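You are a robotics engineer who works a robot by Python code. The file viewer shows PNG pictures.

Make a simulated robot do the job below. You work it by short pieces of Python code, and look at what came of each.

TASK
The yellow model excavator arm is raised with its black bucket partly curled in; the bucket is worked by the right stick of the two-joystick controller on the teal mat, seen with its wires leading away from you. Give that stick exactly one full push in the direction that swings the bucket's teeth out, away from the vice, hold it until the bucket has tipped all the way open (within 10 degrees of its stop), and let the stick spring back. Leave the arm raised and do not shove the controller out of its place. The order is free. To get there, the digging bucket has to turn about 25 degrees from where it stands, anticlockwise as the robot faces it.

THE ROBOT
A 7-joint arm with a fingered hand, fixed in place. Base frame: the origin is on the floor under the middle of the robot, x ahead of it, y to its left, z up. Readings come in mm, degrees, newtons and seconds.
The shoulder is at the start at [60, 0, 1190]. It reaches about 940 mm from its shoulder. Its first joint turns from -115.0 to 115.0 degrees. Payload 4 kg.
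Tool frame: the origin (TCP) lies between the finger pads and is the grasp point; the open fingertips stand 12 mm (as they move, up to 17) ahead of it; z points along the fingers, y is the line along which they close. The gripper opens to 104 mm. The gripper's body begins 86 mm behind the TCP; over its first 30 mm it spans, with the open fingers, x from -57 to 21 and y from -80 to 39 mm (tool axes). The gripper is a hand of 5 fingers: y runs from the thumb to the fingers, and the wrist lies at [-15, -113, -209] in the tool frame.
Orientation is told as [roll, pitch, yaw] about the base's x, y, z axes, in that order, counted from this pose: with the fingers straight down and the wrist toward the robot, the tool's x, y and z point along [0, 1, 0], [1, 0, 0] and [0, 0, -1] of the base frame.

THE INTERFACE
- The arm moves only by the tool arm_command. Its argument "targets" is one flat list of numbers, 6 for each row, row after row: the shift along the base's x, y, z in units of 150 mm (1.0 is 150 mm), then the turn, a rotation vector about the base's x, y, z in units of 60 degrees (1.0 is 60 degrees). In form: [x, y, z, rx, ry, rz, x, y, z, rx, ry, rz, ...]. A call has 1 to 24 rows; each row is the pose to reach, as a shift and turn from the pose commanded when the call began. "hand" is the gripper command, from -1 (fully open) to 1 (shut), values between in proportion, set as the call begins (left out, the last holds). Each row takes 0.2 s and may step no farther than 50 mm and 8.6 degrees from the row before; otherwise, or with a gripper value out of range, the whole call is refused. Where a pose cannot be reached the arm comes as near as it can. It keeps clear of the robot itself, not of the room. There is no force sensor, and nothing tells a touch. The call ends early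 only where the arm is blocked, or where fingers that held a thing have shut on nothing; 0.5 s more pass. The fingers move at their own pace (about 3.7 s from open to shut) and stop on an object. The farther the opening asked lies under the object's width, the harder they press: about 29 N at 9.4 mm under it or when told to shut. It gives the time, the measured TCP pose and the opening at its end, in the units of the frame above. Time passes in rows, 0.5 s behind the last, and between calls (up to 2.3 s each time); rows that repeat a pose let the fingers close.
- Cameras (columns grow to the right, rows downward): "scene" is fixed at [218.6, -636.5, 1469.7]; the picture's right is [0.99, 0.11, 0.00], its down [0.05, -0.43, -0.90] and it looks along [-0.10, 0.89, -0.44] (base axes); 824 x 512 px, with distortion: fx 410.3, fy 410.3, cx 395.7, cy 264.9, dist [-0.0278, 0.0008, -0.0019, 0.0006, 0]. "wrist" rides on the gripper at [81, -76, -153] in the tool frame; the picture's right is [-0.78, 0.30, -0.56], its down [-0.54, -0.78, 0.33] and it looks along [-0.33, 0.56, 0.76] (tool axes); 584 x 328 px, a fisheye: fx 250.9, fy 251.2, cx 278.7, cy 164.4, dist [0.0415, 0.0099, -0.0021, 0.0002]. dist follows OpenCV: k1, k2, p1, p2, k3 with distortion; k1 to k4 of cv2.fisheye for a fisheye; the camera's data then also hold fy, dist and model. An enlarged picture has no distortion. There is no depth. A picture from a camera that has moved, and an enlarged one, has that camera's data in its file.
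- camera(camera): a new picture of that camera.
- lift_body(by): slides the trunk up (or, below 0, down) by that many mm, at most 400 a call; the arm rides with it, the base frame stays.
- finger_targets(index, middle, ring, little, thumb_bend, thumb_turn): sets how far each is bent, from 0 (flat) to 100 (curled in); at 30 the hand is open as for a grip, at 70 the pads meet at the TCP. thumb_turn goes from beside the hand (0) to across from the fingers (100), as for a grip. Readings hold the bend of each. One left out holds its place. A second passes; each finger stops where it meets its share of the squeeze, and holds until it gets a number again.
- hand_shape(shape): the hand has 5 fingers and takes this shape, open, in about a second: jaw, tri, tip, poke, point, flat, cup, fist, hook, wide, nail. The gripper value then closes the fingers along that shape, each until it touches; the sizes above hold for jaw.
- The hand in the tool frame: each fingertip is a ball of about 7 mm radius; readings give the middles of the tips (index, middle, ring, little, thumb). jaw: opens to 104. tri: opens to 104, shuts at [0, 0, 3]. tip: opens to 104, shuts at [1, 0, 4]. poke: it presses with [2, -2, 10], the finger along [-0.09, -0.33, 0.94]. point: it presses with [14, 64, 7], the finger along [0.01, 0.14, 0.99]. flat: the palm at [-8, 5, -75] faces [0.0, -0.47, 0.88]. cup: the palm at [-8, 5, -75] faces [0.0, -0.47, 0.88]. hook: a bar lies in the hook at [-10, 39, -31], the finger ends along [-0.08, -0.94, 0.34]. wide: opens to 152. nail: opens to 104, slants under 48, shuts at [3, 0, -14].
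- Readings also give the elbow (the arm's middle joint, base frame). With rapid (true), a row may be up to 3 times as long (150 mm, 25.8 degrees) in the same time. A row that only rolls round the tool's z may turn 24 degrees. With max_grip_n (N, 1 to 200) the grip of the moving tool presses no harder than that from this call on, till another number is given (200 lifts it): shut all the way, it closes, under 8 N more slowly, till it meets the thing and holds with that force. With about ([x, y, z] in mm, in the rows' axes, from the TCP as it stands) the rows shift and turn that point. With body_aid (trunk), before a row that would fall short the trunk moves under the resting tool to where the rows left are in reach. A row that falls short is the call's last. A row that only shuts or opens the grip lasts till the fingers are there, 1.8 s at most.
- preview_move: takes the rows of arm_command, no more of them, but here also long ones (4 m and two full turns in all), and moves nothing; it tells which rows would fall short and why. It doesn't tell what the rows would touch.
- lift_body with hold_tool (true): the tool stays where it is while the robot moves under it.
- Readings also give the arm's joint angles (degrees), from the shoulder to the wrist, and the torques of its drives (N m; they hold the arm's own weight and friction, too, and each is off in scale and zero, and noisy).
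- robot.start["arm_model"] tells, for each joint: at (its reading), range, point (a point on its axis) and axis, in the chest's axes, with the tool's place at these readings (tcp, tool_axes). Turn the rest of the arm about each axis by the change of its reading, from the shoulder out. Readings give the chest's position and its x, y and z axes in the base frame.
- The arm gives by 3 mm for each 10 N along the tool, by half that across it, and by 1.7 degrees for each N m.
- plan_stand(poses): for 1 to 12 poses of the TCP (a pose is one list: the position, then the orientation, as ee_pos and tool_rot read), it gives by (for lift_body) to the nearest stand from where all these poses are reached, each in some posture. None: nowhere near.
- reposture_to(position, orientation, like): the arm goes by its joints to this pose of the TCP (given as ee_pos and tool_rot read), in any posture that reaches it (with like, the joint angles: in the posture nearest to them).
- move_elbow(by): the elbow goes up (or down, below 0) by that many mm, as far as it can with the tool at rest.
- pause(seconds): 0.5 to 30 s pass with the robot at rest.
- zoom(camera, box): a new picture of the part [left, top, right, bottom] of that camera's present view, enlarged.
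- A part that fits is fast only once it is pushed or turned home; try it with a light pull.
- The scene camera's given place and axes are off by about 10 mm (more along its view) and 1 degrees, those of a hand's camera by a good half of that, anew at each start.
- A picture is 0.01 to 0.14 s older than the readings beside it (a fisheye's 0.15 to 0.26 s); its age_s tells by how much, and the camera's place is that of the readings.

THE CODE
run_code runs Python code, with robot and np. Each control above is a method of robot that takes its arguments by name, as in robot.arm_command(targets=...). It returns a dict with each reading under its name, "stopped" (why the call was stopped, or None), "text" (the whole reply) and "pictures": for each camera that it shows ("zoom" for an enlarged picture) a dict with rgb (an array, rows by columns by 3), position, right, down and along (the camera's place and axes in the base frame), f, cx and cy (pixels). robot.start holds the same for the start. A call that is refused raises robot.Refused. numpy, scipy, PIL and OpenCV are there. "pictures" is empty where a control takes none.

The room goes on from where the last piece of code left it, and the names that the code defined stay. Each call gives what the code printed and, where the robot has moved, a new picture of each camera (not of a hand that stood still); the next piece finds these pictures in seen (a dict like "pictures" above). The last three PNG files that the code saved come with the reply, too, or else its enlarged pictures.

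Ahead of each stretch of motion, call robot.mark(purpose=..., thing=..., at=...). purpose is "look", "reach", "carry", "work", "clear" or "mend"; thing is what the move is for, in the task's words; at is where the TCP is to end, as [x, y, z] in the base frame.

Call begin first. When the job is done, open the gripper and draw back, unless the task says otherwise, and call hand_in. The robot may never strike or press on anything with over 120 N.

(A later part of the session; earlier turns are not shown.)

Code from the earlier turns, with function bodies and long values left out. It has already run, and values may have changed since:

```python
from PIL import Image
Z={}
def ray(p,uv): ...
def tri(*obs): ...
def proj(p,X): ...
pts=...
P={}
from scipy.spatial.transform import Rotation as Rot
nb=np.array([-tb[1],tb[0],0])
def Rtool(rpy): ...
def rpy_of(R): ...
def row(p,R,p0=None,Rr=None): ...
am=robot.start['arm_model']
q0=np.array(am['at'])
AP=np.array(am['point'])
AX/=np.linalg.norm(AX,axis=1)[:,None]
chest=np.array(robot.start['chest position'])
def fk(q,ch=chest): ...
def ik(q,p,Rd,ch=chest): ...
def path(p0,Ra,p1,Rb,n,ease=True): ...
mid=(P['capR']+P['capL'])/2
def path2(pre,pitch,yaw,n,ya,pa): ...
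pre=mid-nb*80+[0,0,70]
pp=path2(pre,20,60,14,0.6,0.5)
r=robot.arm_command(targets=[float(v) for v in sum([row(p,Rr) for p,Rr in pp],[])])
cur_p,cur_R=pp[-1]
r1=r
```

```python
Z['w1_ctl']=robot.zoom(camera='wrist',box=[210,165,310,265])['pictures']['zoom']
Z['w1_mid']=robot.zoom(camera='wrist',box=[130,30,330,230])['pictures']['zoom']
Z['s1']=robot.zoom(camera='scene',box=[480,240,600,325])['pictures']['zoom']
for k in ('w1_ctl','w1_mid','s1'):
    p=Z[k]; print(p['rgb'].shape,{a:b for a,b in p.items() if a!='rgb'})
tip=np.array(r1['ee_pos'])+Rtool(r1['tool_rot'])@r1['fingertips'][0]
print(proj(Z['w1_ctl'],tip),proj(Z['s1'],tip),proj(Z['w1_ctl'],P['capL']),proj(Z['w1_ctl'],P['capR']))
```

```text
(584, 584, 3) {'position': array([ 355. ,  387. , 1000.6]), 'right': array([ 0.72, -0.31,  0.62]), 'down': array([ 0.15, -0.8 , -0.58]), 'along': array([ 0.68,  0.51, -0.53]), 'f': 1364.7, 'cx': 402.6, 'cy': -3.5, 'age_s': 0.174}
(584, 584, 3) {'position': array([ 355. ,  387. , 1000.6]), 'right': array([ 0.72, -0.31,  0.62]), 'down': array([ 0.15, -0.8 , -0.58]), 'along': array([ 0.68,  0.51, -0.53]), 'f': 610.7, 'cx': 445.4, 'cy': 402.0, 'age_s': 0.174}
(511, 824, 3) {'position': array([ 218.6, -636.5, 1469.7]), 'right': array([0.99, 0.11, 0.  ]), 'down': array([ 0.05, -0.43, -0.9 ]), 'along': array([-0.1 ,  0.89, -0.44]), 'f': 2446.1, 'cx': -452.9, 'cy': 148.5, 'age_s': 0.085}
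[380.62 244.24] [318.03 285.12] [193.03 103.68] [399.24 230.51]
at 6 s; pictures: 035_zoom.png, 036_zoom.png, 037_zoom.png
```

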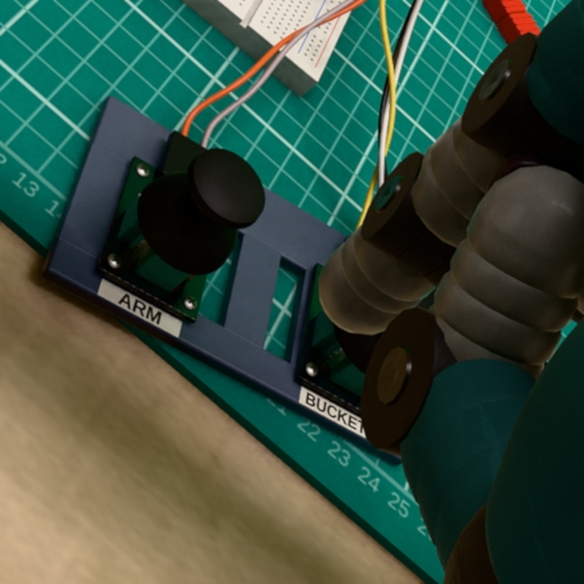

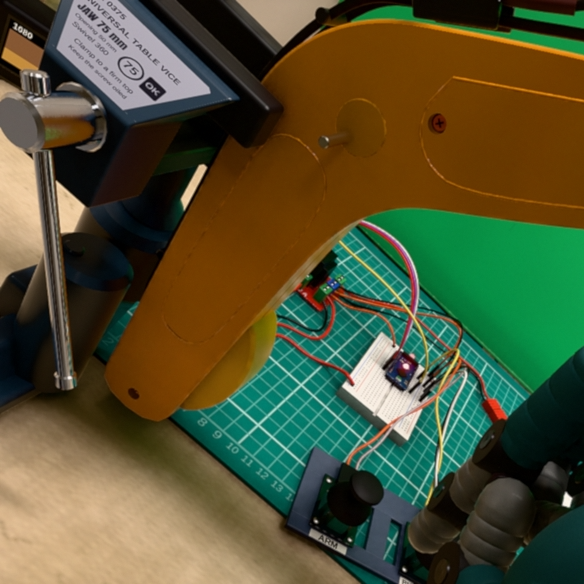

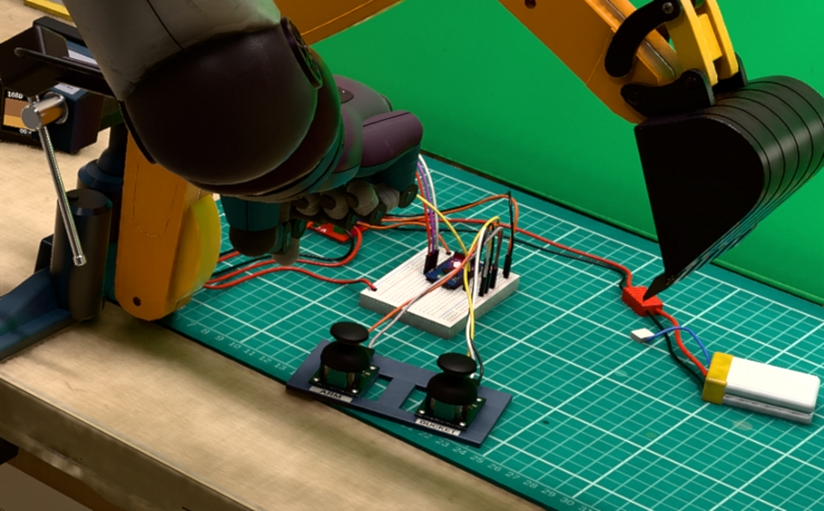

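```python
from scipy.optimize import least_squares
import cv2
Z['w0']=robot.start['pictures']['wrist']
pose={}
def setpose(keys,r):
    for k in keys: pose[k]=(np.array(r['ee_pos']),Rtool(r['tool_rot']))
setpose(['w0','w_all','w_ctl','w_bkt','w_vice'],robot.start);setpose(['w1_ctl','w1_mid'],r1)
def cam(p,x):
    if isinstance(p,str): p=Z[p]
    sc=abs(p['position'][1]+636.5)<1
    c=x[0:6] if sc else x[6:12]
    M=np.array([p['right'],p['down'],p['along']]).T
    M2=M@Rot.from_rotvec(np.radians(c[3:6])).as_matrix()
    q=dict(p);q['position']=np.array(p['position'])+M@c[:3];q['right'],q['down'],q['along']=M2.T
    return q
def projm(p,X):
    if p.get('model')=='fisheye':
        v=np.array(X)-p['position'];a,b,c=v@p['right'],v@p['down'],v@p['along']
        rr=np.hypot(a,b);th=np.arctan2(rr,c);k=p['dist'];td=th*(1+k[0]*th**2+k[1]*th**4+k[2]*th**6+k[3]*th**8)
        return np.array([p['cx']+p['f']*td*a/rr,p['cy']+p['fy']*td*b/rr])
    return proj(p,X)
obs=[]
for k,(a,b) in pts.items(): obs+=[(k,'s_ctl',a),(k,'w_ctl',b)]
for k,(a,b) in {'hole1':((404,137),(405,166)),'hole0':((339,350),(229,351)),'pin_tip':((362,164),(360,219)),'handle_end':((294,318),(272,393)),'lbl75':((287,173),(249,262))}.items(): obs+=[(k,'s_vice',a),(k,'w_vice',b)]
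for k,(a,b) in {'joint':((91,39),(193,242)),'hole2':((190,112),(223,284)),'link':((357,118),(384,274))}.items(): obs+=[(k,'s_bkt',a),(k,'w_bkt',b)]
for k,a in {'capL':(228,187),'FL':(46,272),'lblA':(140,308),'sLfl':(114,261),'sLfr':(190,304),'sRfl':(311,370),'BL':(109,95),'sLbl':(143,171),'bbFR':(318,82)}.items(): obs.append((k,'w1_ctl',a))
obs+=[('BL','s_ctl',(198,171)),('sLbl','w_ctl',(171,300)),('bbFR','s_ctl',(507,141))]
for k,a in {'hole1':(437,123),'hole0':(134,393),'pin_tip':(324,142),'handle_end':(66,381),'lbl75':(131,68)}.items(): obs.append((k,'w1_mid',a))
def tipw(r,i=0): return np.array(r['ee_pos'])+Rtool(r['tool_rot'])@r['fingertips'][i]
known=[(tipw(r1),'w1_ctl',(354,298),1.0),(tipw(r1),'s1',(286,251),1.0),(tipw(robot.start,4),'s_hand',(308,411),1.5),(tipw(robot.start,4),'w0',(248,291),2.0),(tipw(robot.start,0),'w_all',(408,523),2.0)]
def BA(verbose=True):
    names=sorted({o[0] for o in obs})
    X0=np.array([tri(*[(Z[c],uv) for n,c,uv in obs if n==k])[0] for k in names])
    def res(x):
        X=dict(zip(names,x[12:].reshape(-1,3)));cs={k:cam(k,x) for k in {o[1] for o in obs}|{o[1] for o in known}};e=[]
        for n,c,uv in obs:
            p=cs[c];d=np.linalg.norm(X[n]-p['position']);e+=list((projm(p,X[n])-uv)/p['f']*d/(0.4+d*0.0004))
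        for Xk,c,uv,s in known:
            p=cs[c];d=np.linalg.norm(Xk-p['position']);e+=list((projm(p,Xk)-uv)/p['f']*d/s)
        for a,b in (('FL','FR'),('FL','BL'),('FR','BR'),('capL','capR'),('sLfl','sRfr')): e.append((X[a][2]-X[b][2])/0.3)
        e+=list(x[:12]/np.array([8,8,14,.8,.8,.8,5,5,7,.5,.5,.5]))
        return np.array(e)
    s=least_squares(res,np.r_[np.zeros(12),X0.ravel()],loss='soft_l1')
    X=dict(zip(names,s.x[12:].reshape(-1,3)))
    if verbose:
        print('cal',s.x[:12],'cost',s.cost)
        C=np.linalg.inv(s.jac.T@s.jac);sd=np.sqrt(np.diag(C));print('sd',sd[:12])
        for i,k in enumerate(names): print(k,X[k],sd[12+3*i:15+3*i])
        e=s.fun
        for i,o in enumerate(obs+known):
            if np.abs(e[2*i:2*i+2]).max()>1 or i>=len(obs): print(o[:3],e[2*i:2*i+2])
    return s.x[:12],X
cal,X=BA()
```

```text
cal [-0.4   2.91 -4.19 -0.39  0.74  0.78  1.   -7.26 -6.46  0.08  0.58 -0.04] cost 12.034392908879113
sd [6.03 5.91 5.28 0.28 0.28 0.18 1.09 1.21 1.79 0.2  0.17 0.21]
BL [541.93 570.11 763.88] [1.63 2.12 1.77]
BR [631.99 517.3  764.03] [2.06 2.2  1.77]
FL [513.1  519.65 763.9 ] [1.59 1.78 1.75]
FR [603.15 468.29 763.95] [2.02 2.09 1.75]
bbFR [613.1  580.22 768.96] [2.36 2.79 2.31]
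capL [543.57 524.94 795.48] [1.63 1.83 1.62]
capR [592.75 496.6  795.45] [1.86 2.02 1.63]
handle_end [400.29 540.3  824.35] [1.13 1.33 1.51]
hole0 [438.61 574.13 781.36] [1.16 1.52 1.7 ]
hole1 [461.33 549.71 959.88] [1.05 1.4  1.21]
hole2 [ 576.58  438.07 1023.76] [1.7  1.9  1.45]
joint [ 542.68  461.3  1044.78] [1.49 1.74 1.32]
lbl75 [391.57 581.37 916.81] [0.91 1.17 1.27]
lblA [534.69 509.69 765.26] [1.71 1.8  1.8 ]
lblB [584.34 481.61 764.55] [1.95 2.03 1.85]
link [ 619.69  389.42 1045.13] [1.93 2.13 1.54]
pin_tip [436.82 552.93 936.98] [1.05 1.32 1.27]
sLbl [543.14 545.25 768.09] [1.82 1.9  2.06]
sLfl [528.74 520.19 767.68] [1.62 1.81 1.72]
sLfr [547.16 509.7  767.56] [1.75 1.85 1.8 ]
sRfl [578.3  491.92 767.5 ] [1.91 1.93 1.78]
sRfr [596.41 481.27 767.65] [1.96 2.06 1.72]
spot [644.42 497.58 760.68] [2.18 2.25 1.98]
('handle_end', 'w_vice', (272, 393)) [-0.2   1.61]
('link', 's_bkt', (357, 118)) [ 0.45 -1.18]
(array([485.76, 455.8 , 879.96]), 'w1_ctl', (354, 298)) [ 0.93 -1.3 ]
(array([485.76, 455.8 , 879.96]), 's1', (286, 251)) [-1.7   0.22]
(array([  96. ,  454.5, 1128.5]), 's_hand', (308, 411)) [-0.58  0.47]
(array([  96. ,  454.5, 1128.5]), 'w0', (248, 291)) [0.43 0.8 ]
(array([ 213.2 ,  458.89, 1127.09]), 'w_all', (408, 523)) [0.3  1.02]
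at 6 s; pictures: none, as the robot has not moved
```

```python
u=X['FR']-X['FL'];u[2]=0;u/=np.linalg.norm(u);v=np.array([-u[1],u[0],0]);ez=np.array([0,0,1.])
th,e=tri((cam('w1_ctl',cal),(393,375)),(cam('s1',cal),(238,238)))
print('thumb joint in tool',Rtool(r1['tool_rot']).T@(th-r1['ee_pos']),e)
tipoff=cur_R@np.array(r1['fingertips'][0])
def go(points):
    global cur_p
    r=robot.arm_command(targets=[float(a) for a in sum([row(p,cur_R) for p in points],[])])
    cur_p=np.array(points[-1],float)
    print(r['stopped'],r['time_s'],'cmd',cur_p,'ee',r['ee_pos'],r['tool_rot'],'tip',tipw(r),r['fingertips'][0],r['bend'],r['joint angles'])
    return r
goal=X['capR']-u*25+ez*32-tipoff
a=cur_p.copy();c=(a+goal)/2+ez*10
pl=[]
for i in range(1,7):
    s=i/6;s=0.4*s+0.6*(3*s*s-2*s**3);pl.append((1-s)**2*a+2*s*(1-s)*c+s*s*goal)
robot.mark(purpose='reach',thing='right stick of the controller',at=[float(q) for q in goal])
r2=go(pl)
Z['w2_ctl']=robot.zoom(camera='wrist',box=[195,180,325,310])['pictures']['zoom']
Z['s2']=robot.zoom(camera='scene',box=[510,272,580,320])['pictures']['zoom']
for k in ('w2_ctl','s2'):
    c=cam(k,cal);print(k,{n:proj(c,X[n]) for n in ('capL','capR','FL','FR','BL','sLfl','sLfr','sRfl','sRfr','sLbl')},proj(c,tipw(r2)))
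```

```text
thumb joint in tool [ 13.91 -24.41 -29.32] [2.8916593004137803, 2.891659300413759]
None 7.5 cmd [573.17 506.69 829.99] ee [573.9, 505.8, 831.5] [0.1, -19.8, 59.8] tip [571.76 508.1  828.96] [3.0, 0.0, 2.7] [71.0, 93.0, 95.0, 96.0, 100.0, 100.0] [-52.2, 80.0, -25.2, 65.4, -42.9, -35.0, 52.8]
w2_ctl {'capL': array([121.33, 145.45]), 'capR': array([337.36, 260.66]), 'FL': array([-88.19, 242.29]), 'FR': array([324.14, 427.09]), 'BL': array([18.79, 37.85]), 'sLfl': array([ -3.46, 227.66]), 'sLfr': array([ 85.53, 269.68]), 'sRfl': array([222.71, 334.26]), 'sRfr': array([296.43, 369.69]), 'sLbl': array([ 45.56, 120.49])} [344.91 145.31]
s2 {'capL': array([250.26, 248.34]), 'capR': array([439.35, 303.59]), 'FL': array([137.65, 342.22]), 'FR': array([482.18, 447.05]), 'BL': array([201.83, 261.64]), 'sLfl': array([191.16, 332.86]), 'sLfr': array([259.87, 353.9 ]), 'sRfl': array([378.73, 389.95]), 'sRfr': array([449.79, 411.45]), 'sLbl': array([223.19, 291.11])} [375.04 183.43]
at 8 s; pictures: scene, wrist, 039_zoom.png, 040_zoom.png
```

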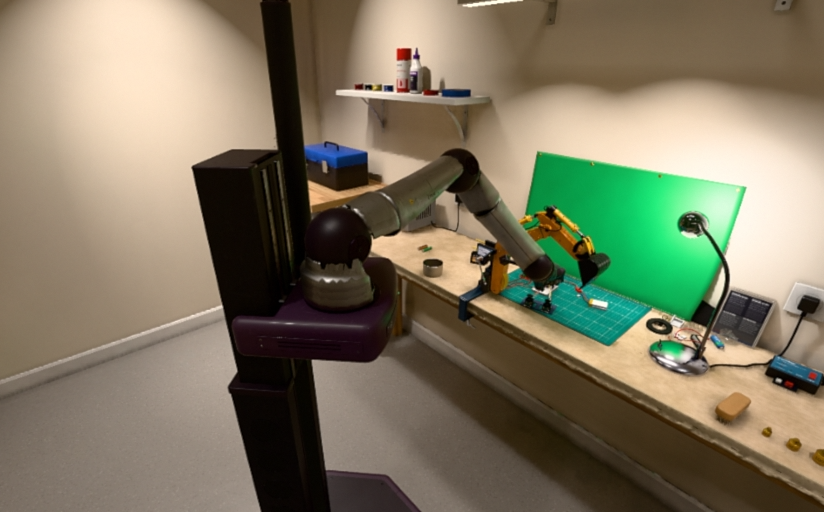

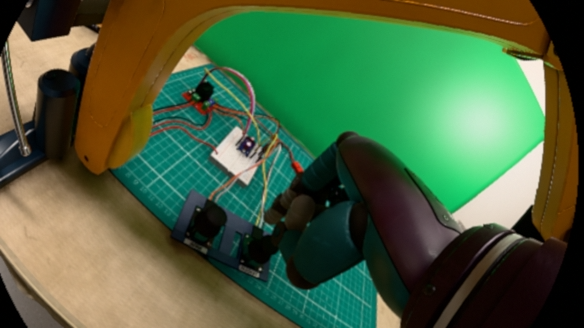

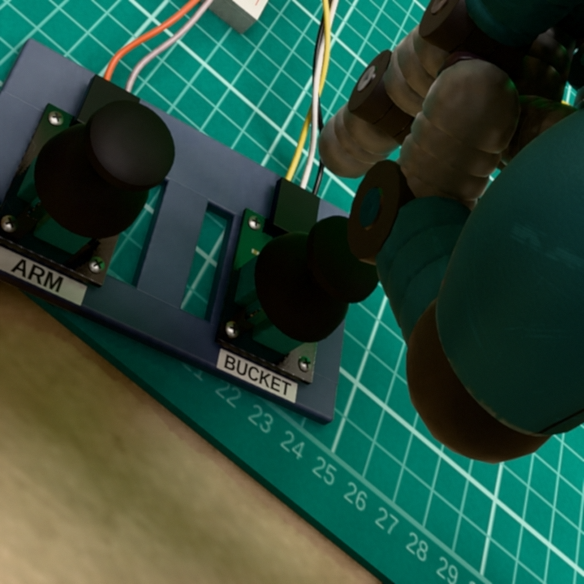

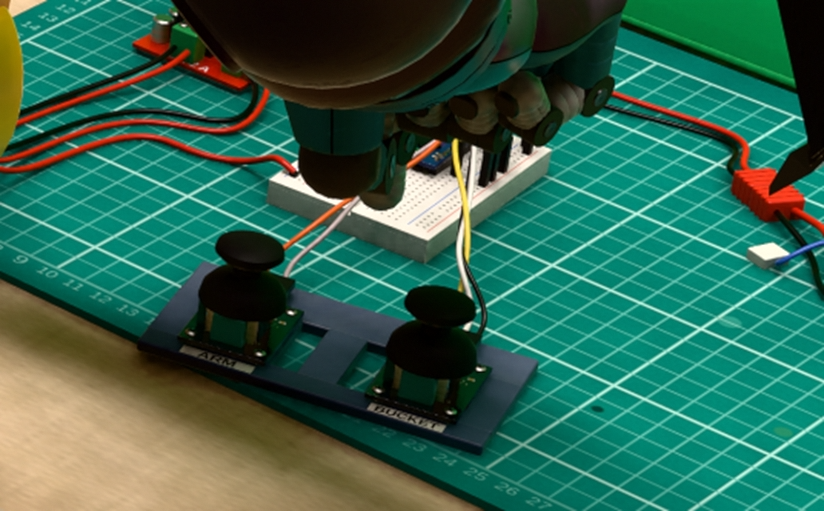

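```python
for k,a in {'capL':(132,143),'FR':(333,421),'BL':(28,38),'sLfl':(9,223),'sLfr':(96,265),'sRfl':(233,329),'sRfr':(305,364),'sLbl':(56,118),'lblB':(258,376),'capR':(346,258)}.items(): obs.append((k,'w2_ctl',a))
known+=[(tipw(r2),'s2',(381,186),1.0)]
cal,X=BA()
def bright(p,name,g=0.5,extra=None):
    im=(255*(p['rgb']/255.)**g).astype(np.uint8).copy()
    if extra:
        for pl_,col in extra:
            cv2.polylines(im,[np.round(np.array(pl_)*16).astype(np.int32)],True,col,1,cv2.LINE_AA,4)
    Image.fromarray(im).save(name)
def ring(c,ctr,rad): return [proj(c,ctr+rad*(np.cos(a)*u+np.sin(a)*v)) for a in np.linspace(0,2*np.pi,40)]
def ball(c,ctr,rad):
    d=ctr-c['position'];d/=np.linalg.norm(d);e1=np.cross(d,ez);e1/=np.linalg.norm(e1);e2=np.cross(d,e1)
    return [proj(c,ctr+rad*(np.cos(a)*e1+np.sin(a)*e2)) for a in np.linspace(0,2*np.pi,40)]
WB=[232,200,312,290];SB=[515,285,565,320];BB=[550,225,630,295]
Z['w2_b']=robot.zoom(camera='wrist',box=WB)['pictures']['zoom']
Z['w2_a']=robot.zoom(camera='wrist',box=[168,188,238,258])['pictures']['zoom']
Z['s2_b']=robot.zoom(camera='scene',box=[520,283,570,318])['pictures']['zoom']
Z['bk2']=robot.zoom(camera='scene',box=BB)['pictures']['zoom']
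for k in ('w2_b','w2_a','s2_b'):
    c=cam(k,cal)
    bright(Z[k],k+'.png',0.5,[(ring(c,X['capR']-ez*0.7,10),(255,0,0)),(ring(c,X['capL']-ez*0.7,10),(255,0,0)),(ring(c,X['capR']-ez*16,12.5),(255,255,0)),(ball(c,tipw(r2),7),(0,0,255))])
```

```text
cal [  3.31  -2.71 -15.39  -0.75   0.47   0.43  -0.32  -4.95 -10.57   0.17
   1.09  -0.29] cost 34.59728064021884
sd [6.7  6.06 5.83 0.27 0.3  0.16 0.95 0.98 1.54 0.12 0.14 0.18]
BL [542.57 566.55 764.94] [1.11 1.46 1.27]
BR [633.19 514.24 765.22] [1.34 1.51 1.26]
FL [513.09 516.17 764.97] [1.05 1.37 1.24]
FR [604.99 465.12 765.12] [1.25 1.37 1.23]
bbFR [613.53 576.83 770.45] [1.8  2.17 1.88]
capL [544.2  521.81 796.44] [1.05 1.28 1.17]
capR [594.19 493.4  796.47] [1.19 1.32 1.17]
handle_end [399.37 537.16 824.18] [0.95 1.1  1.13]
hole0 [438.39 571.25 781.17] [0.88 1.18 1.29]
hole1 [460.86 548.54 960.4 ] [0.84 1.11 0.99]
hole2 [ 577.21  436.58 1026.52] [1.44 1.5  1.23]
joint [ 542.99  460.12 1047.3 ] [1.38 1.42 1.19]
lbl75 [390.16 579.59 916.58] [0.92 1.01 1.03]
lblA [535.28 506.41 765.8 ] [1.13 1.36 1.35]
lblB [585.75 478.27 766.05] [1.25 1.34 1.39]
link [ 620.65  387.79 1048.69] [1.71 1.7  1.38]
pin_tip [436.12 551.4  937.17] [0.99 1.22 1.12]
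sLbl [544.55 542.45 768.2 ] [1.27 1.34 1.54]
sLfl [529.46 517.   768.67] [1.06 1.28 1.22]
sLfr [548.21 506.64 768.19] [1.12 1.31 1.37]
sRfl [579.57 488.73 768.49] [1.22 1.37 1.36]
sRfr [598.12 478.21 768.71] [1.21 1.35 1.23]
spot [645.64 494.35 762.32] [1.43 1.53 1.48]
('pin_tip', 's_vice', (362, 164)) [0.15 1.11]
('pin_tip', 'w_vice', (360, 219)) [-0.84  1.2 ]
('handle_end', 'w_vice', (272, 393)) [-0.23  3.04]
('lbl75', 'w_vice', (249, 262)) [-0.49  1.34]
('link', 's_bkt', (357, 118)) [ 0.51 -1.51]
('sLfl', 'w1_ctl', (114, 261)) [ 1.27 -0.22]
('BL', 'w1_ctl', (109, 95)) [1.19 0.36]
('sLbl', 'w1_ctl', (143, 171)) [ 1.15 -0.1 ]
('pin_tip', 'w1_mid', (324, 142)) [ 1.6  -0.63]
('BL', 'w2_ctl', (28, 38)) [-1.06 -0.28]
('sLfl', 'w2_ctl', (9, 223)) [-1.38  0.57]
('sRfl', 'w2_ctl', (233, 329)) [-1.28  0.68]
(array([485.76, 455.8 , 879.96]), 'w1_ctl', (354, 298)) [ 0.38 -4.26]
(array([485.76, 455.8 , 879.96]), 's1', (286, 251)) [-3.02 -0.05]
(array([  96. ,  454.5, 1128.5]), 's_hand', (308, 411)) [1.44 0.39]
(array([  96. ,  454.5, 1128.5]), 'w0', (248, 291)) [ 0.31 -1.12]
(array([ 213.2 ,  458.89, 1127.09]), 'w_all', (408, 523)) [-0.17  0.11]
(array([571.76, 508.1 , 828.96]), 's2', (381, 186)) [-3.56 -1.08]
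at 8 s; pictures: w2_b.png, w2_a.png, s2_b.png
```

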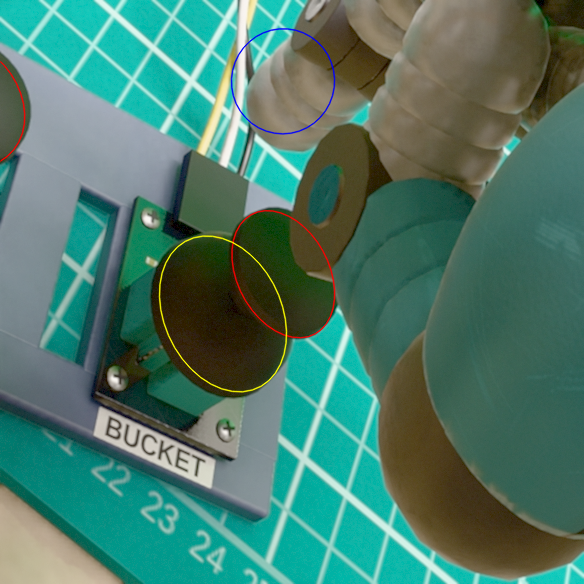

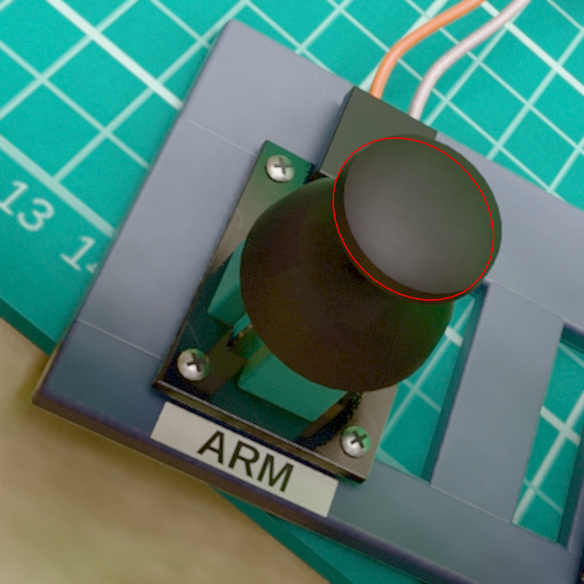

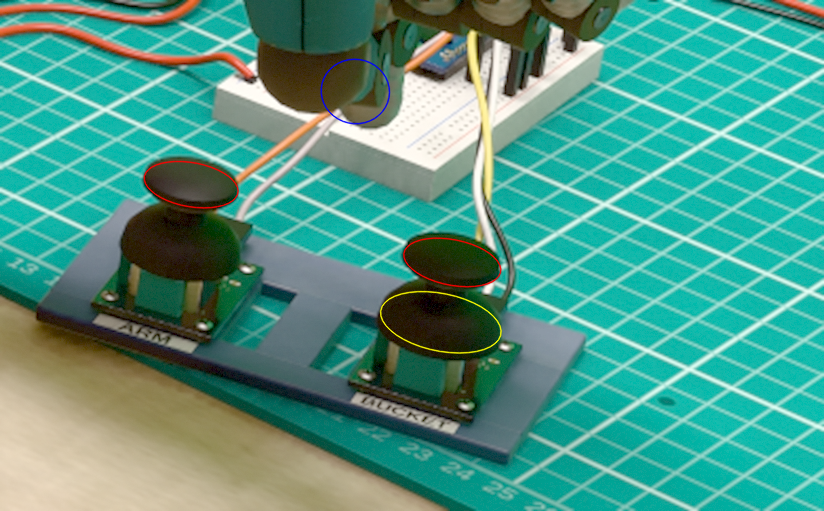

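```python
RR={'0':robot.start,'1':r1,'2':r2}
pid={k:'0' for k in ['w0','w_all','w_ctl','w_bkt','w_vice']};pid.update({'w1_ctl':'1','w1_mid':'1','w2_ctl':'2','w2_a':'2','w2_b':'2'})
obs+=[('FL','w2_a',(34,394))]
tips=[('1',0,'w1_ctl',(354,298),0.7),('1',0,'s1',(286,251),1.0),('0',4,'s_hand',(308,411),2),('0',4,'w0',(248,291),2.5),('0',0,'w_all',(408,523),2.5),('2',0,'s2_b',(371,97),0.7),('2',0,'w2_b',(297,100),0.7)]
def campose(k,x,dp):
    c=cam(k,x)
    if k in pid:
        r=RR[pid[k]];d=dp[pid[k]];Q=Rot.from_rotvec(np.radians(d[3:])).as_matrix();e=np.array(r['ee_pos'])
        c['position']=e+d[:3]+Q@(c['position']-e)
        for a in ('right','down','along'): c[a]=Q@c[a]
    return c
def BA2():
    names=sorted({o[0] for o in obs});ids=sorted(RR);n0=15+6*len(ids)
    X0=np.array([X[k] for k in names])
    def unpack(x): return dict(zip(names,x[n0:].reshape(-1,3))),dict(zip(ids,x[15:n0].reshape(-1,6)))
    def res(x):
        X,dp=unpack(x);cs={k:campose(k,x,dp) for k in {o[1] for o in obs}|{o[2] for o in tips}};e=[]
        for n,c,uv in obs:
            p=cs[c];d=np.linalg.norm(X[n]-p['position']);e+=list((projm(p,X[n])-uv)/p['f']*d/(0.25+d*0.0003))
        for i,fi,c,uv,s in tips:
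            Xk=tipw(RR[i],fi)+dp[i][:3]+(Rtool(RR[i]['tool_rot'])@x[12:15])
            p=cs[c];d=np.linalg.norm(Xk-p['position']);e+=list((projm(p,Xk)-uv)/p['f']*d/s)
        for a,b in (('FL','FR'),('FL','BL'),('FR','BR'),('capL','capR'),('sLfl','sRfr')): e.append((X[a][2]-X[b][2])/0.3)
        e+=list(x[:15]/np.array([8,8,14,.8,.8,.8,5,5,7,.5,.5,.5,1,1,1]))
        for i in ids: e+=list(dp[i]/np.array([2,2,2,.3,.3,.3]))
        return np.array(e)
    s=least_squares(res,np.r_[np.zeros(n0),X0.ravel()],loss='soft_l1')
    X2,dp=unpack(s.x);print(s.cost,s.x[:15],dp)
    for i,o in enumerate(obs+tips):
        if np.abs(s.fun[2*i:2*i+2]).max()>1 or i>=len(obs): print(o[:3],s.fun[2*i:2*i+2])
    return s.x[:15],X2,dp
cal,X,dp=BA2()
u=X['FR']-X['FL'];u[2]=0;u/=np.linalg.norm(u);v=np.array([-u[1],u[0],0]);U=np.array([u,v,ez])
tip2=tipw(r2)+dp['2'][:3]+cur_R@cal[12:15]
print(u,X['capR'],'tip rel',U@(tip2-X['capR']))
for k in X: print(k,U@(X[k]-X['capR']))
for k in ('w2_b','s2_b'):
    c=campose(k,cal,dp)
    bright(Z[k],k+'.png',0.5,[(ring(c,X['capR']-ez*0.5,10),(255,0,0)),(ring(c,X['capL']-ez*0.5,10),(255,0,0)),(ring(c,X['capR']-ez*16,12.5),(255,255,0)),(ball(c,tip2,7),(0,0,255))])
```

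```text
23.208229529901388 [ 2.6   0.73 -1.12 -0.44  0.63  0.88  0.53 -7.91 -7.38 -0.07  0.41  0.05
 -0.17  0.11  0.2 ] {'0': array([ 0.16, -1.1 ,  0.14, -0.03, -0.13,  0.01]), '1': array([ 0.88,  1.13,  0.33, -0.14, -0.14, -0.06]), '2': array([-1.36,  0.  , -0.44,  0.02,  0.19, -0.06])}
('pin_tip', 's_vice', (362, 164)) [0.19 1.05]
('handle_end', 'w_vice', (272, 393)) [-0.25  1.98]
('hole2', 's_bkt', (190, 112)) [-0.64  1.87]
('link', 's_bkt', (357, 118)) [ 0.5  -1.45]
('1', 0, 'w1_ctl') [ 3.06 -1.96]
('1', 0, 's1') [0.12 0.29]
('0', 4, 's_hand') [-0.85  0.99]
('0', 4, 'w0') [0.91 0.49]
('0', 0, 'w_all') [0.66 0.9 ]
('2', 0, 's2_b') [-2.97  0.04]
('2', 0, 'w2_b') [-0.33  0.27]
[ 0.87 -0.49  0.  ] [591.38 496.62 796.  ] tip rel [-23.74  -0.23  32.37]
BL [-80.37  38.41 -31.4 ]
BR [ 23.62  37.44 -31.17]
FL [-80.61 -19.2  -31.38]
FR [ 22.73 -19.2  -31.31]
bbFR [-23.8   82.2  -26.32]
capL [-56.63   0.59   0.06]
capR [0. 0. 0.]
handle_end [-188.57  -56.54   29.04]
hole0 [-172.02   -8.3   -14.08]
hole1 [-140.22  -18.56  164.32]
hole2 [ 15.4  -58.86 227.84]
joint [-25.48 -55.4  249.02]
lbl75 [-216.2   -25.29  121.33]
lblA [-56.92 -17.02 -30.08]
lblB [  0.04 -16.97 -30.72]
link [ 76.69 -79.95 249.33]
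pin_tip [-163.03  -27.86  141.51]
sLbl [-66.97  18.17 -27.53]
sLfl [-67.21 -10.67 -27.67]
sLfr [-46.15 -10.82 -27.78]
sRfl [-10.28 -10.89 -27.82]
sRfr [ 10.5  -11.21 -27.71]
spot [ 44.15  26.47 -34.6 ]
at 8 s; pictures: w2_b.png, s2_b.png
```

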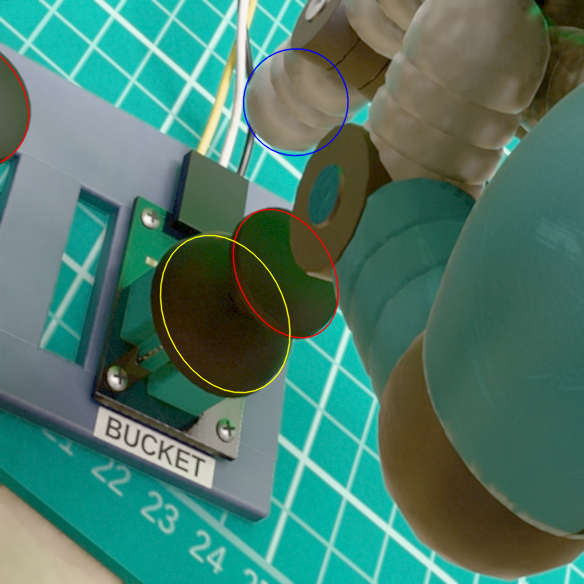

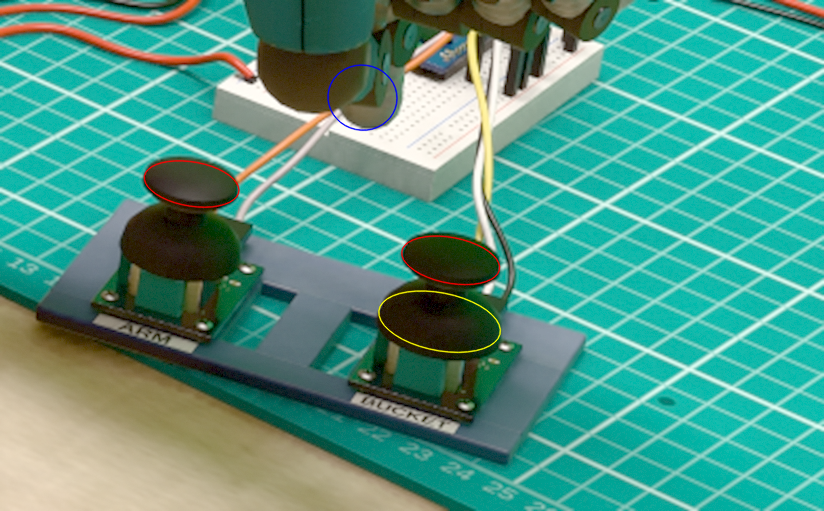

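```python
rel0=np.array([-23.,0,32.3]);cmd0=cur_p.copy()
def at(a,b,c): return cmd0+U.T@(np.array([a,b,c])-rel0)
g=at(-20.5,0,1)
robot.mark(purpose='reach',thing='right stick of the controller',at=[float(q) for q in g])
r3=go([at(-22.7,0,24),at(-22,0,13),at(-21.2,0,5),g])
SB=[520,283,570,318]
Z['w3_b']=robot.zoom(camera='wrist',box=[210,175,310,275])['pictures']['zoom']
Z['s3_b']=robot.zoom(camera='scene',box=SB)['pictures']['zoom']
BB=[560,230,650,295]
Z['bk3']=robot.zoom(camera='scene',box=BB)['pictures']['zoom']
RR['3']=r3;pid['w3_b']='3';dp['3']=dp['2']
tip3=tipw(r3)+dp['2'][:3]+cur_R@cal[12:15];print(U@(tip3-X['capR']))
for k in ('w3_b','s3_b'):
    c=campose(k,cal,dp)
    bright(Z[k],k+'.png',0.5,[(ring(c,X['capR']-ez*0.5,10),(255,0,0)),(ring(c,X['capL']-ez*0.5,10),(255,0,0)),(ball(c,tip3,7),(0,0,255))])
bright(Z['bk3'],'bk3.png',0.8)
```

```text
None 8.7 cmd [575.34 505.45 798.69] ee [575.2, 504.0, 800.8] [0.0, -19.9, 59.8] tip [573.07 506.3  798.26] [3.0, 0.0, 2.7] [71.0, 93.0, 95.0, 96.0, 100.0, 100.0] [-51.3, 84.5, -24.6, 61.8, -40.3, -35.1, 50.5]
[-21.71  -1.14   1.67]
at 9 s; pictures: scene, wrist, w3_b.png, s3_b.png, bk3.png
```

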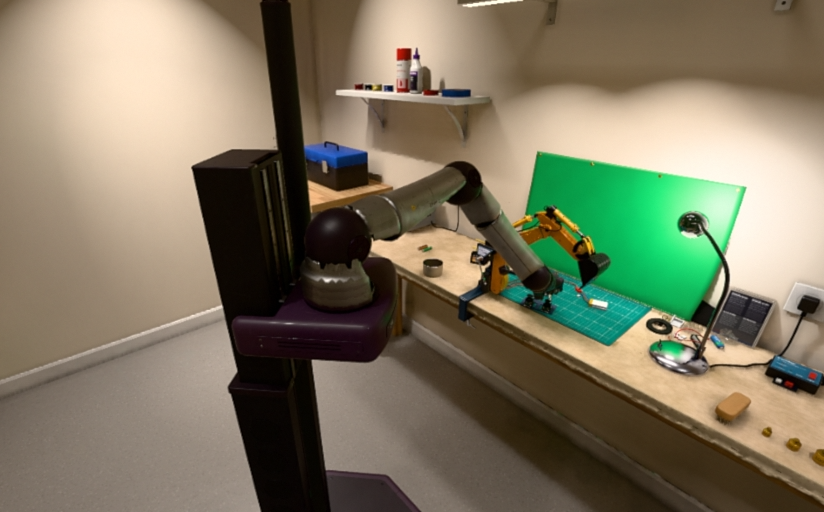

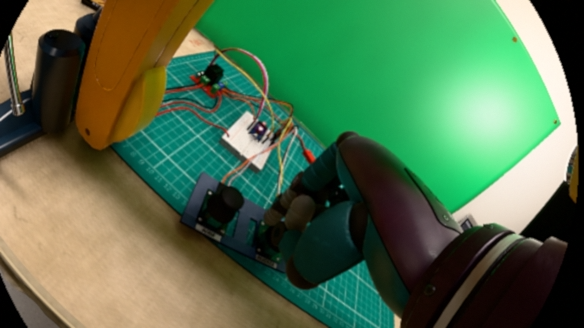

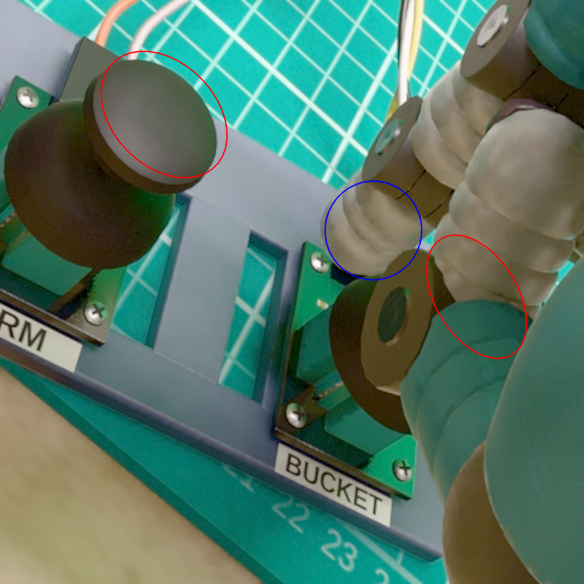

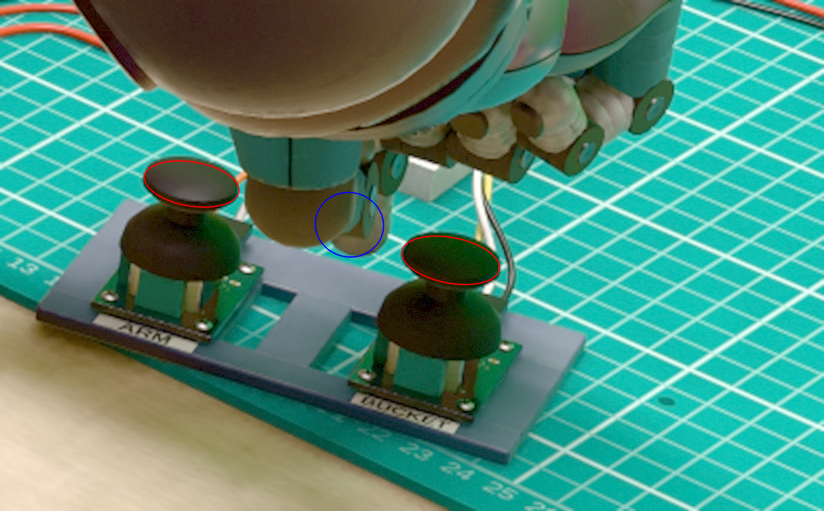

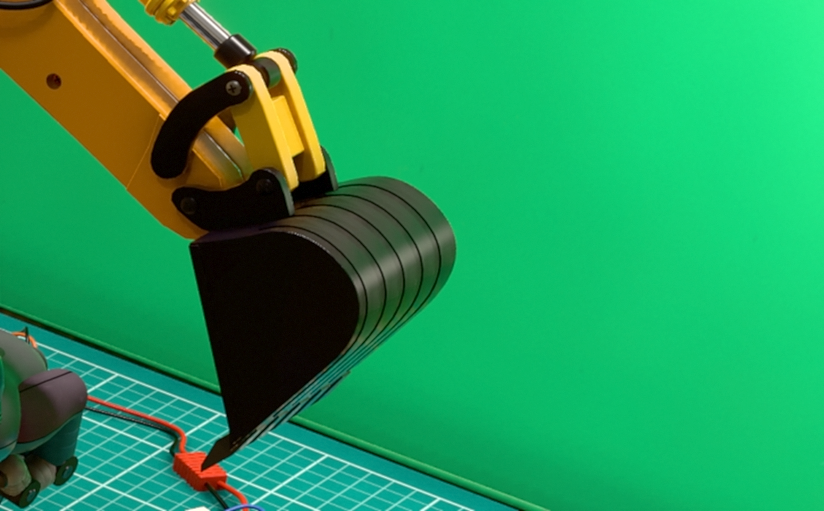

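```python
for k,a in {'capL':(151,126),'sLfr':(96,313),'sRfl':(296,414),'sRfr':(403,470),'sLbl':(28,97),'lblB':(333,486)}.items(): obs.append((k,'w3_b',a))
tips+=[('3',0,'s3_b',(359,224),0.7),('3',0,'w3_b',(372,229),0.7)]
cal,X,dp=BA2()
tip3=tipw(r3)+dp['3'][:3]+cur_R@cal[12:15];print('tip rel',U@(tip3-X['capR']))
t,e=tri((campose('s3_b',cal,dp),(359,224)),(campose('w3_b',cal,dp),(372,229)));print('tri',U@(t-X['capR']),e)
# bucket angle: the straight open edge of its near side plate
d=X['hole2']-X['hole0'];d[2]=0;tb=d/np.linalg.norm(d);nb=np.array([-tb[1],tb[0],0])
def onplane(c,uv,p0,n):
    o,dd=ray(c,uv);return o+dd*((p0-o)@n)/(dd@n)
def bucket_angle(p):
    g=p['rgb'].astype(float).max(2);c=cam(p,cal);pts_=[]
    for y in range(270,350,4):
        rowv=g[y,150:600];idx=np.where(np.convolve(rowv<45,np.ones(6),'valid')==6)[0]
        if len(idx):
            i=idx[0];x=150+i-(45-rowv[i])/max(1,(rowv[i-1]-rowv[i]));w=onplane(c,(x,y),X['link']-nb*8,nb);pts_.append((w@tb,w[2]))
    pts_=np.array(pts_);k=np.polyfit(pts_[:,1],pts_[:,0],1)[0]
    return float(np.degrees(np.arctan(-k))),float(pts_[:,0].mean())
def shift(ref,p,box,m=30):
    l,t,r_,b=box;f=lambda q:np.sqrt(q['rgb'].astype(np.float32))
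    res=cv2.matchTemplate(f(p)[t-m:b+m,l-m:r_+m],f(ref)[t:b,l:r_],cv2.TM_CCOEFF_NORMED);_,mx,_,loc=cv2.minMaxLoc(res)
    return np.array(loc)-m,round(mx,2)
def capright(p):
    g=p['rgb'].astype(float).max(2);m=(g<40).astype(np.uint8);m=cv2.morphologyEx(m,cv2.MORPH_OPEN,cv2.getStructuringElement(cv2.MORPH_ELLIPSE,(17,17)))
    ys,xs=np.where(m[225:292,395:600]);return int(xs.max()+395) if len(xs) else None
def look():
    b=robot.zoom(camera='scene',box=BB)['pictures']['zoom'];s=robot.zoom(camera='scene',box=SB)['pictures']['zoom']
    o=dict(b=b,s=s,ang=bucket_angle(b),plate=shift(Z['s3_b'],s,(355,385,525,465)),cap=capright(s))
    print('  bucket',np.round(o['ang'],2),'plate',o['plate'],'cap right edge',o['cap']);return o
print(bucket_angle(Z['bk3']),capright(Z['s3_b']));L0=look()
```

```text
26.261847361791396 [ 3.    1.16 -0.86 -0.4   0.6   0.93  0.77 -8.4  -7.71 -0.17  0.4   0.12
 -0.17  0.12  0.21] {'0': array([ 0.11, -1.19,  0.01, -0.06, -0.15,  0.02]), '1': array([ 0.61,  0.82,  0.23, -0.14, -0.17, -0.04]), '2': array([-1.78, -0.55, -0.48,  0.02,  0.15, -0.05]), '3': array([ 0.47,  0.9 ,  0.3 , -0.01,  0.12, -0.07])}
('FL', 'w_ctl', (195, 424)) [0.9  1.01]
('handle_end', 'w_vice', (272, 393)) [-0.25  1.95]
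('hole2', 's_bkt', (190, 112)) [-0.64  1.84]
('link', 's_bkt', (357, 118)) [ 0.51 -1.51]
('capL', 'w3_b', (151, 126)) [ 0.71 -1.52]
('1', 0, 'w1_ctl') [ 2.84 -1.91]
('1', 0, 's1') [0.23 0.55]
('0', 4, 's_hand') [-0.9  1.2]
('0', 4, 'w0') [0.89 0.46]
('0', 0, 'w_all') [0.56 0.92]
('2', 0, 's2_b') [-2.78  0.48]
('2', 0, 'w2_b') [-0.56  0.32]
('3', 0, 's3_b') [ 0.07 -1.47]
('3', 0, 'w3_b') [-0.03  0.18]
tip rel [-20.37   1.55   2.04]
tri [-20.18   2.02   1.16] [0.4391332370726821, 0.4391332370727041]
(23.687351404080726, 173.80182785083124) 498
  bucket [ 23.69 173.8 ] plate (array([0, 0]), 0.99) cap right edge 498
at 9 s; pictures: 051_zoom.png, 052_zoom.png
```

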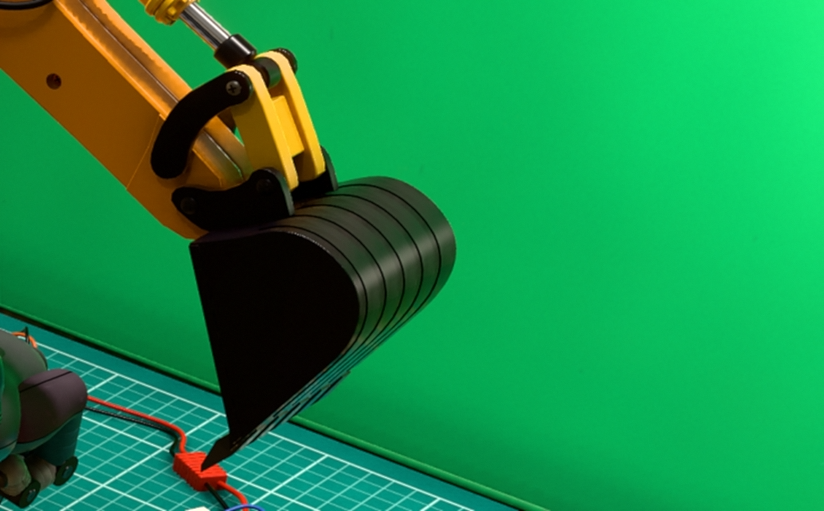

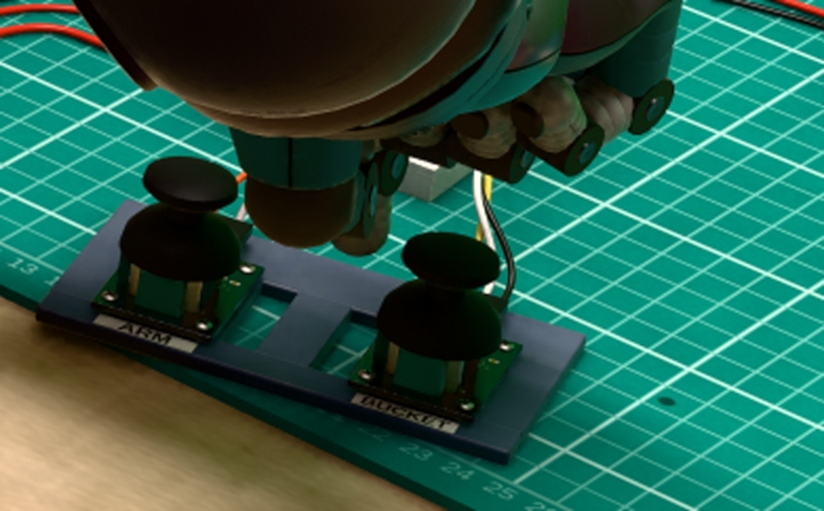

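```python
rel0=np.array([-20.3,1.5,1.5]);cmd0=cur_p.copy()
robot.mark(purpose='work',thing='right stick of the controller',at=[float(q) for q in at(-12,0,1)])
r4=go([at(-17.5,0.3,1),at(-14.5,0,1),at(-12,0,1)])
L1=look();da=L1['ang'][0]-L0['ang'][0]
if da>0.5:
    robot.mark(purpose='work',thing='right stick of the controller',at=[float(q) for q in at(-7.5,0,1.5)])
    r5=go([at(-9.5,0,1.3),at(-7.5,0,1.5)]);L2=look()
elif da<-0.5:
    robot.mark(purpose='clear',thing='right stick of the controller',at=[float(q) for q in at(-20,0,1)])
    r5=go([at(-16,0,1),at(-20,0,1)]);L2=look()
else: L2=L1
bright(L1['s'],'a.png',0.5);bright(L2['s'],'b.png',0.5);bright(L2['b'],'c.png',0.8)
```

```text
None 9.9 cmd [581.81 500.04 798.19] ee [582.2, 498.9, 799.3] [0.0, -19.9, 59.8] tip [580.07 501.2  796.76] [3.0, 0.0, 2.7] [71.0, 93.0, 95.0, 96.0, 100.0, 100.0] [-50.4, 84.8, -24.6, 61.2, -41.3, -35.3, 51.1]
  bucket [ 23.69 173.8 ] plate (array([0, 0]), 0.93) cap right edge 513
at 10 s; pictures: scene, wrist, a.png, b.png, c.png
```

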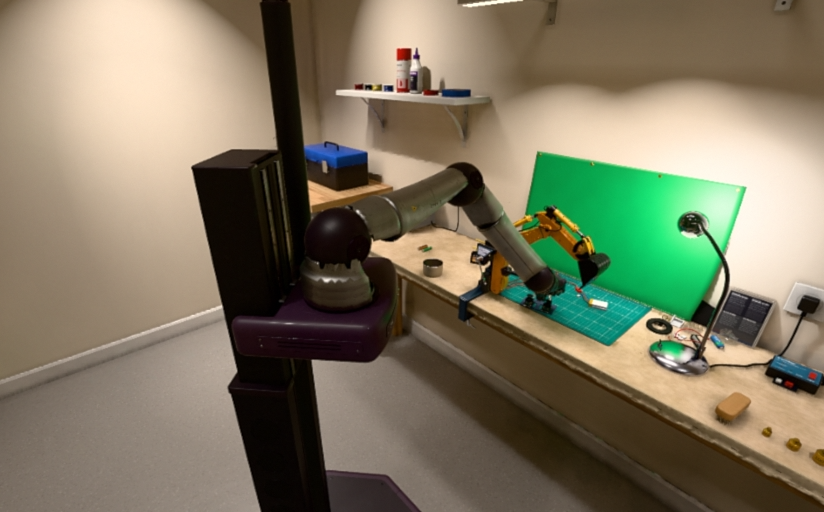

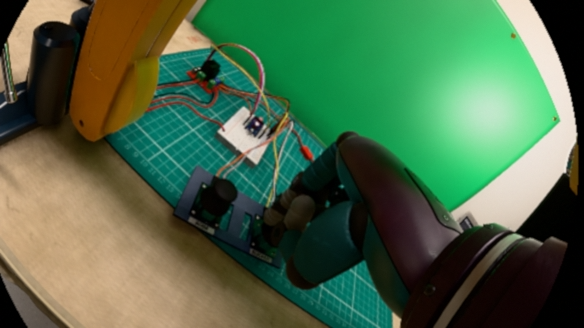

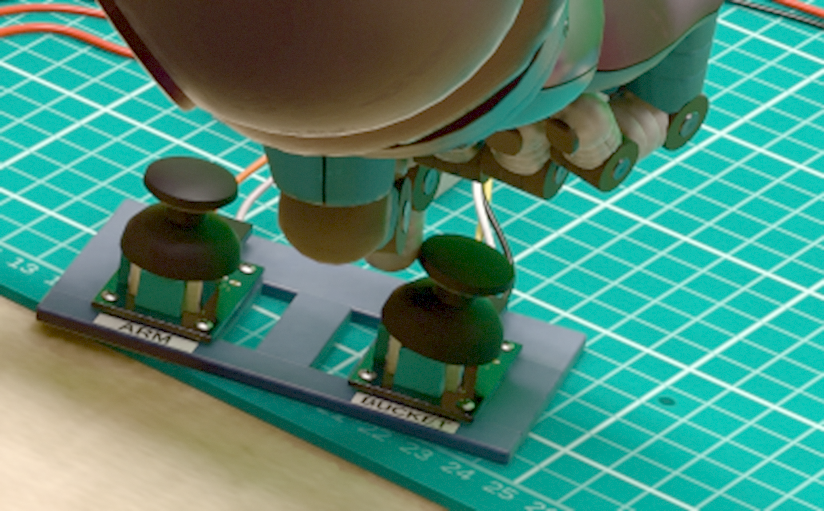

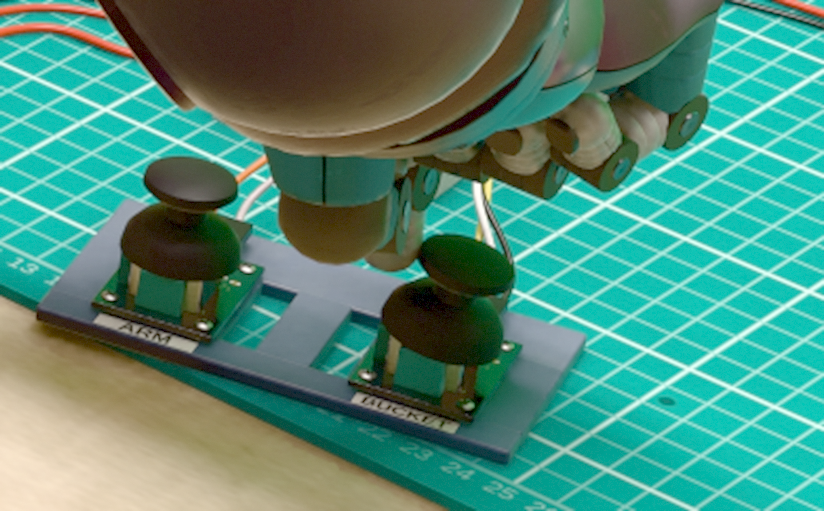

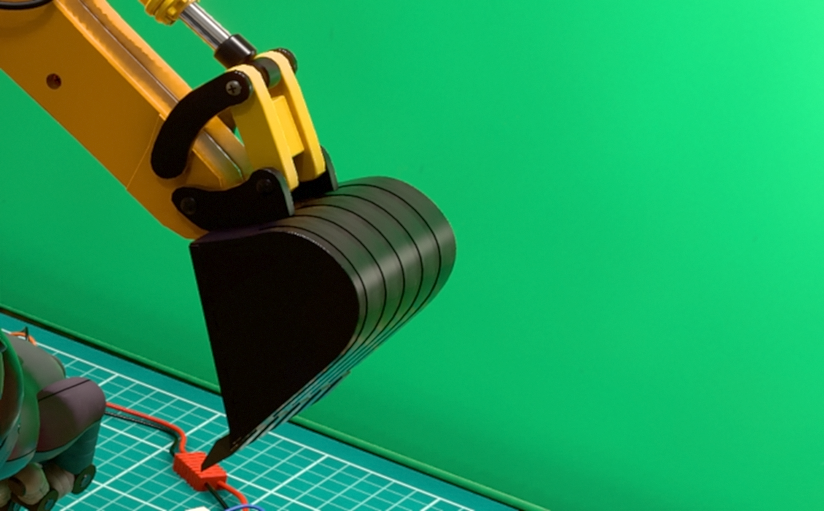

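```python
L1=look();da=L1['ang'][0]-L0['ang'][0]
if abs(da)<0.3:
    robot.mark(purpose='work',thing='right stick of the controller',at=[float(q) for q in at(-10,0,1.3)])
    r4=go([at(-10,0,1.3)])
    L1=look();da=L1['ang'][0]-L0['ang'][0]
if da>0.3:
    robot.mark(purpose='work',thing='right stick of the controller',at=[float(q) for q in at(-6.5,0,1.5)])
    r5=go([at(-6.5,0,1.5)]);L2=look()
elif da<-0.3:
    robot.mark(purpose='clear',thing='right stick of the controller',at=[float(q) for q in at(-20,0,1)])
    r5=go([at(-15,0,1),at(-20,0,1)]);L2=look()
else: L2=L1
bright(L1['s'],'a.png',0.5);bright(L2['s'],'b.png',0.5);bright(L2['b'],'c.png',0.8)
```

```text
bucket [ 23.69 173.8 ] plate (array([0, 0]), 0.93) cap right edge 513
None 10.7 cmd [583.55 499.05 798.49] ee [583.5, 499.2, 798.5] [0.0, -19.9, 59.8] tip [581.63 500.35 795.12] [2.2, -1.1, 3.2] [71.0, 93.0, 95.0, 96.0, 100.0, 100.0] [-50.2, 84.8, -24.6, 61.1, -41.5, -35.4, 51.2]
  bucket [ 23.7 173.8] plate (array([1, 0]), 0.9) cap right edge 517
at 11 s; pictures: scene, wrist, a.png, b.png, c.png
```

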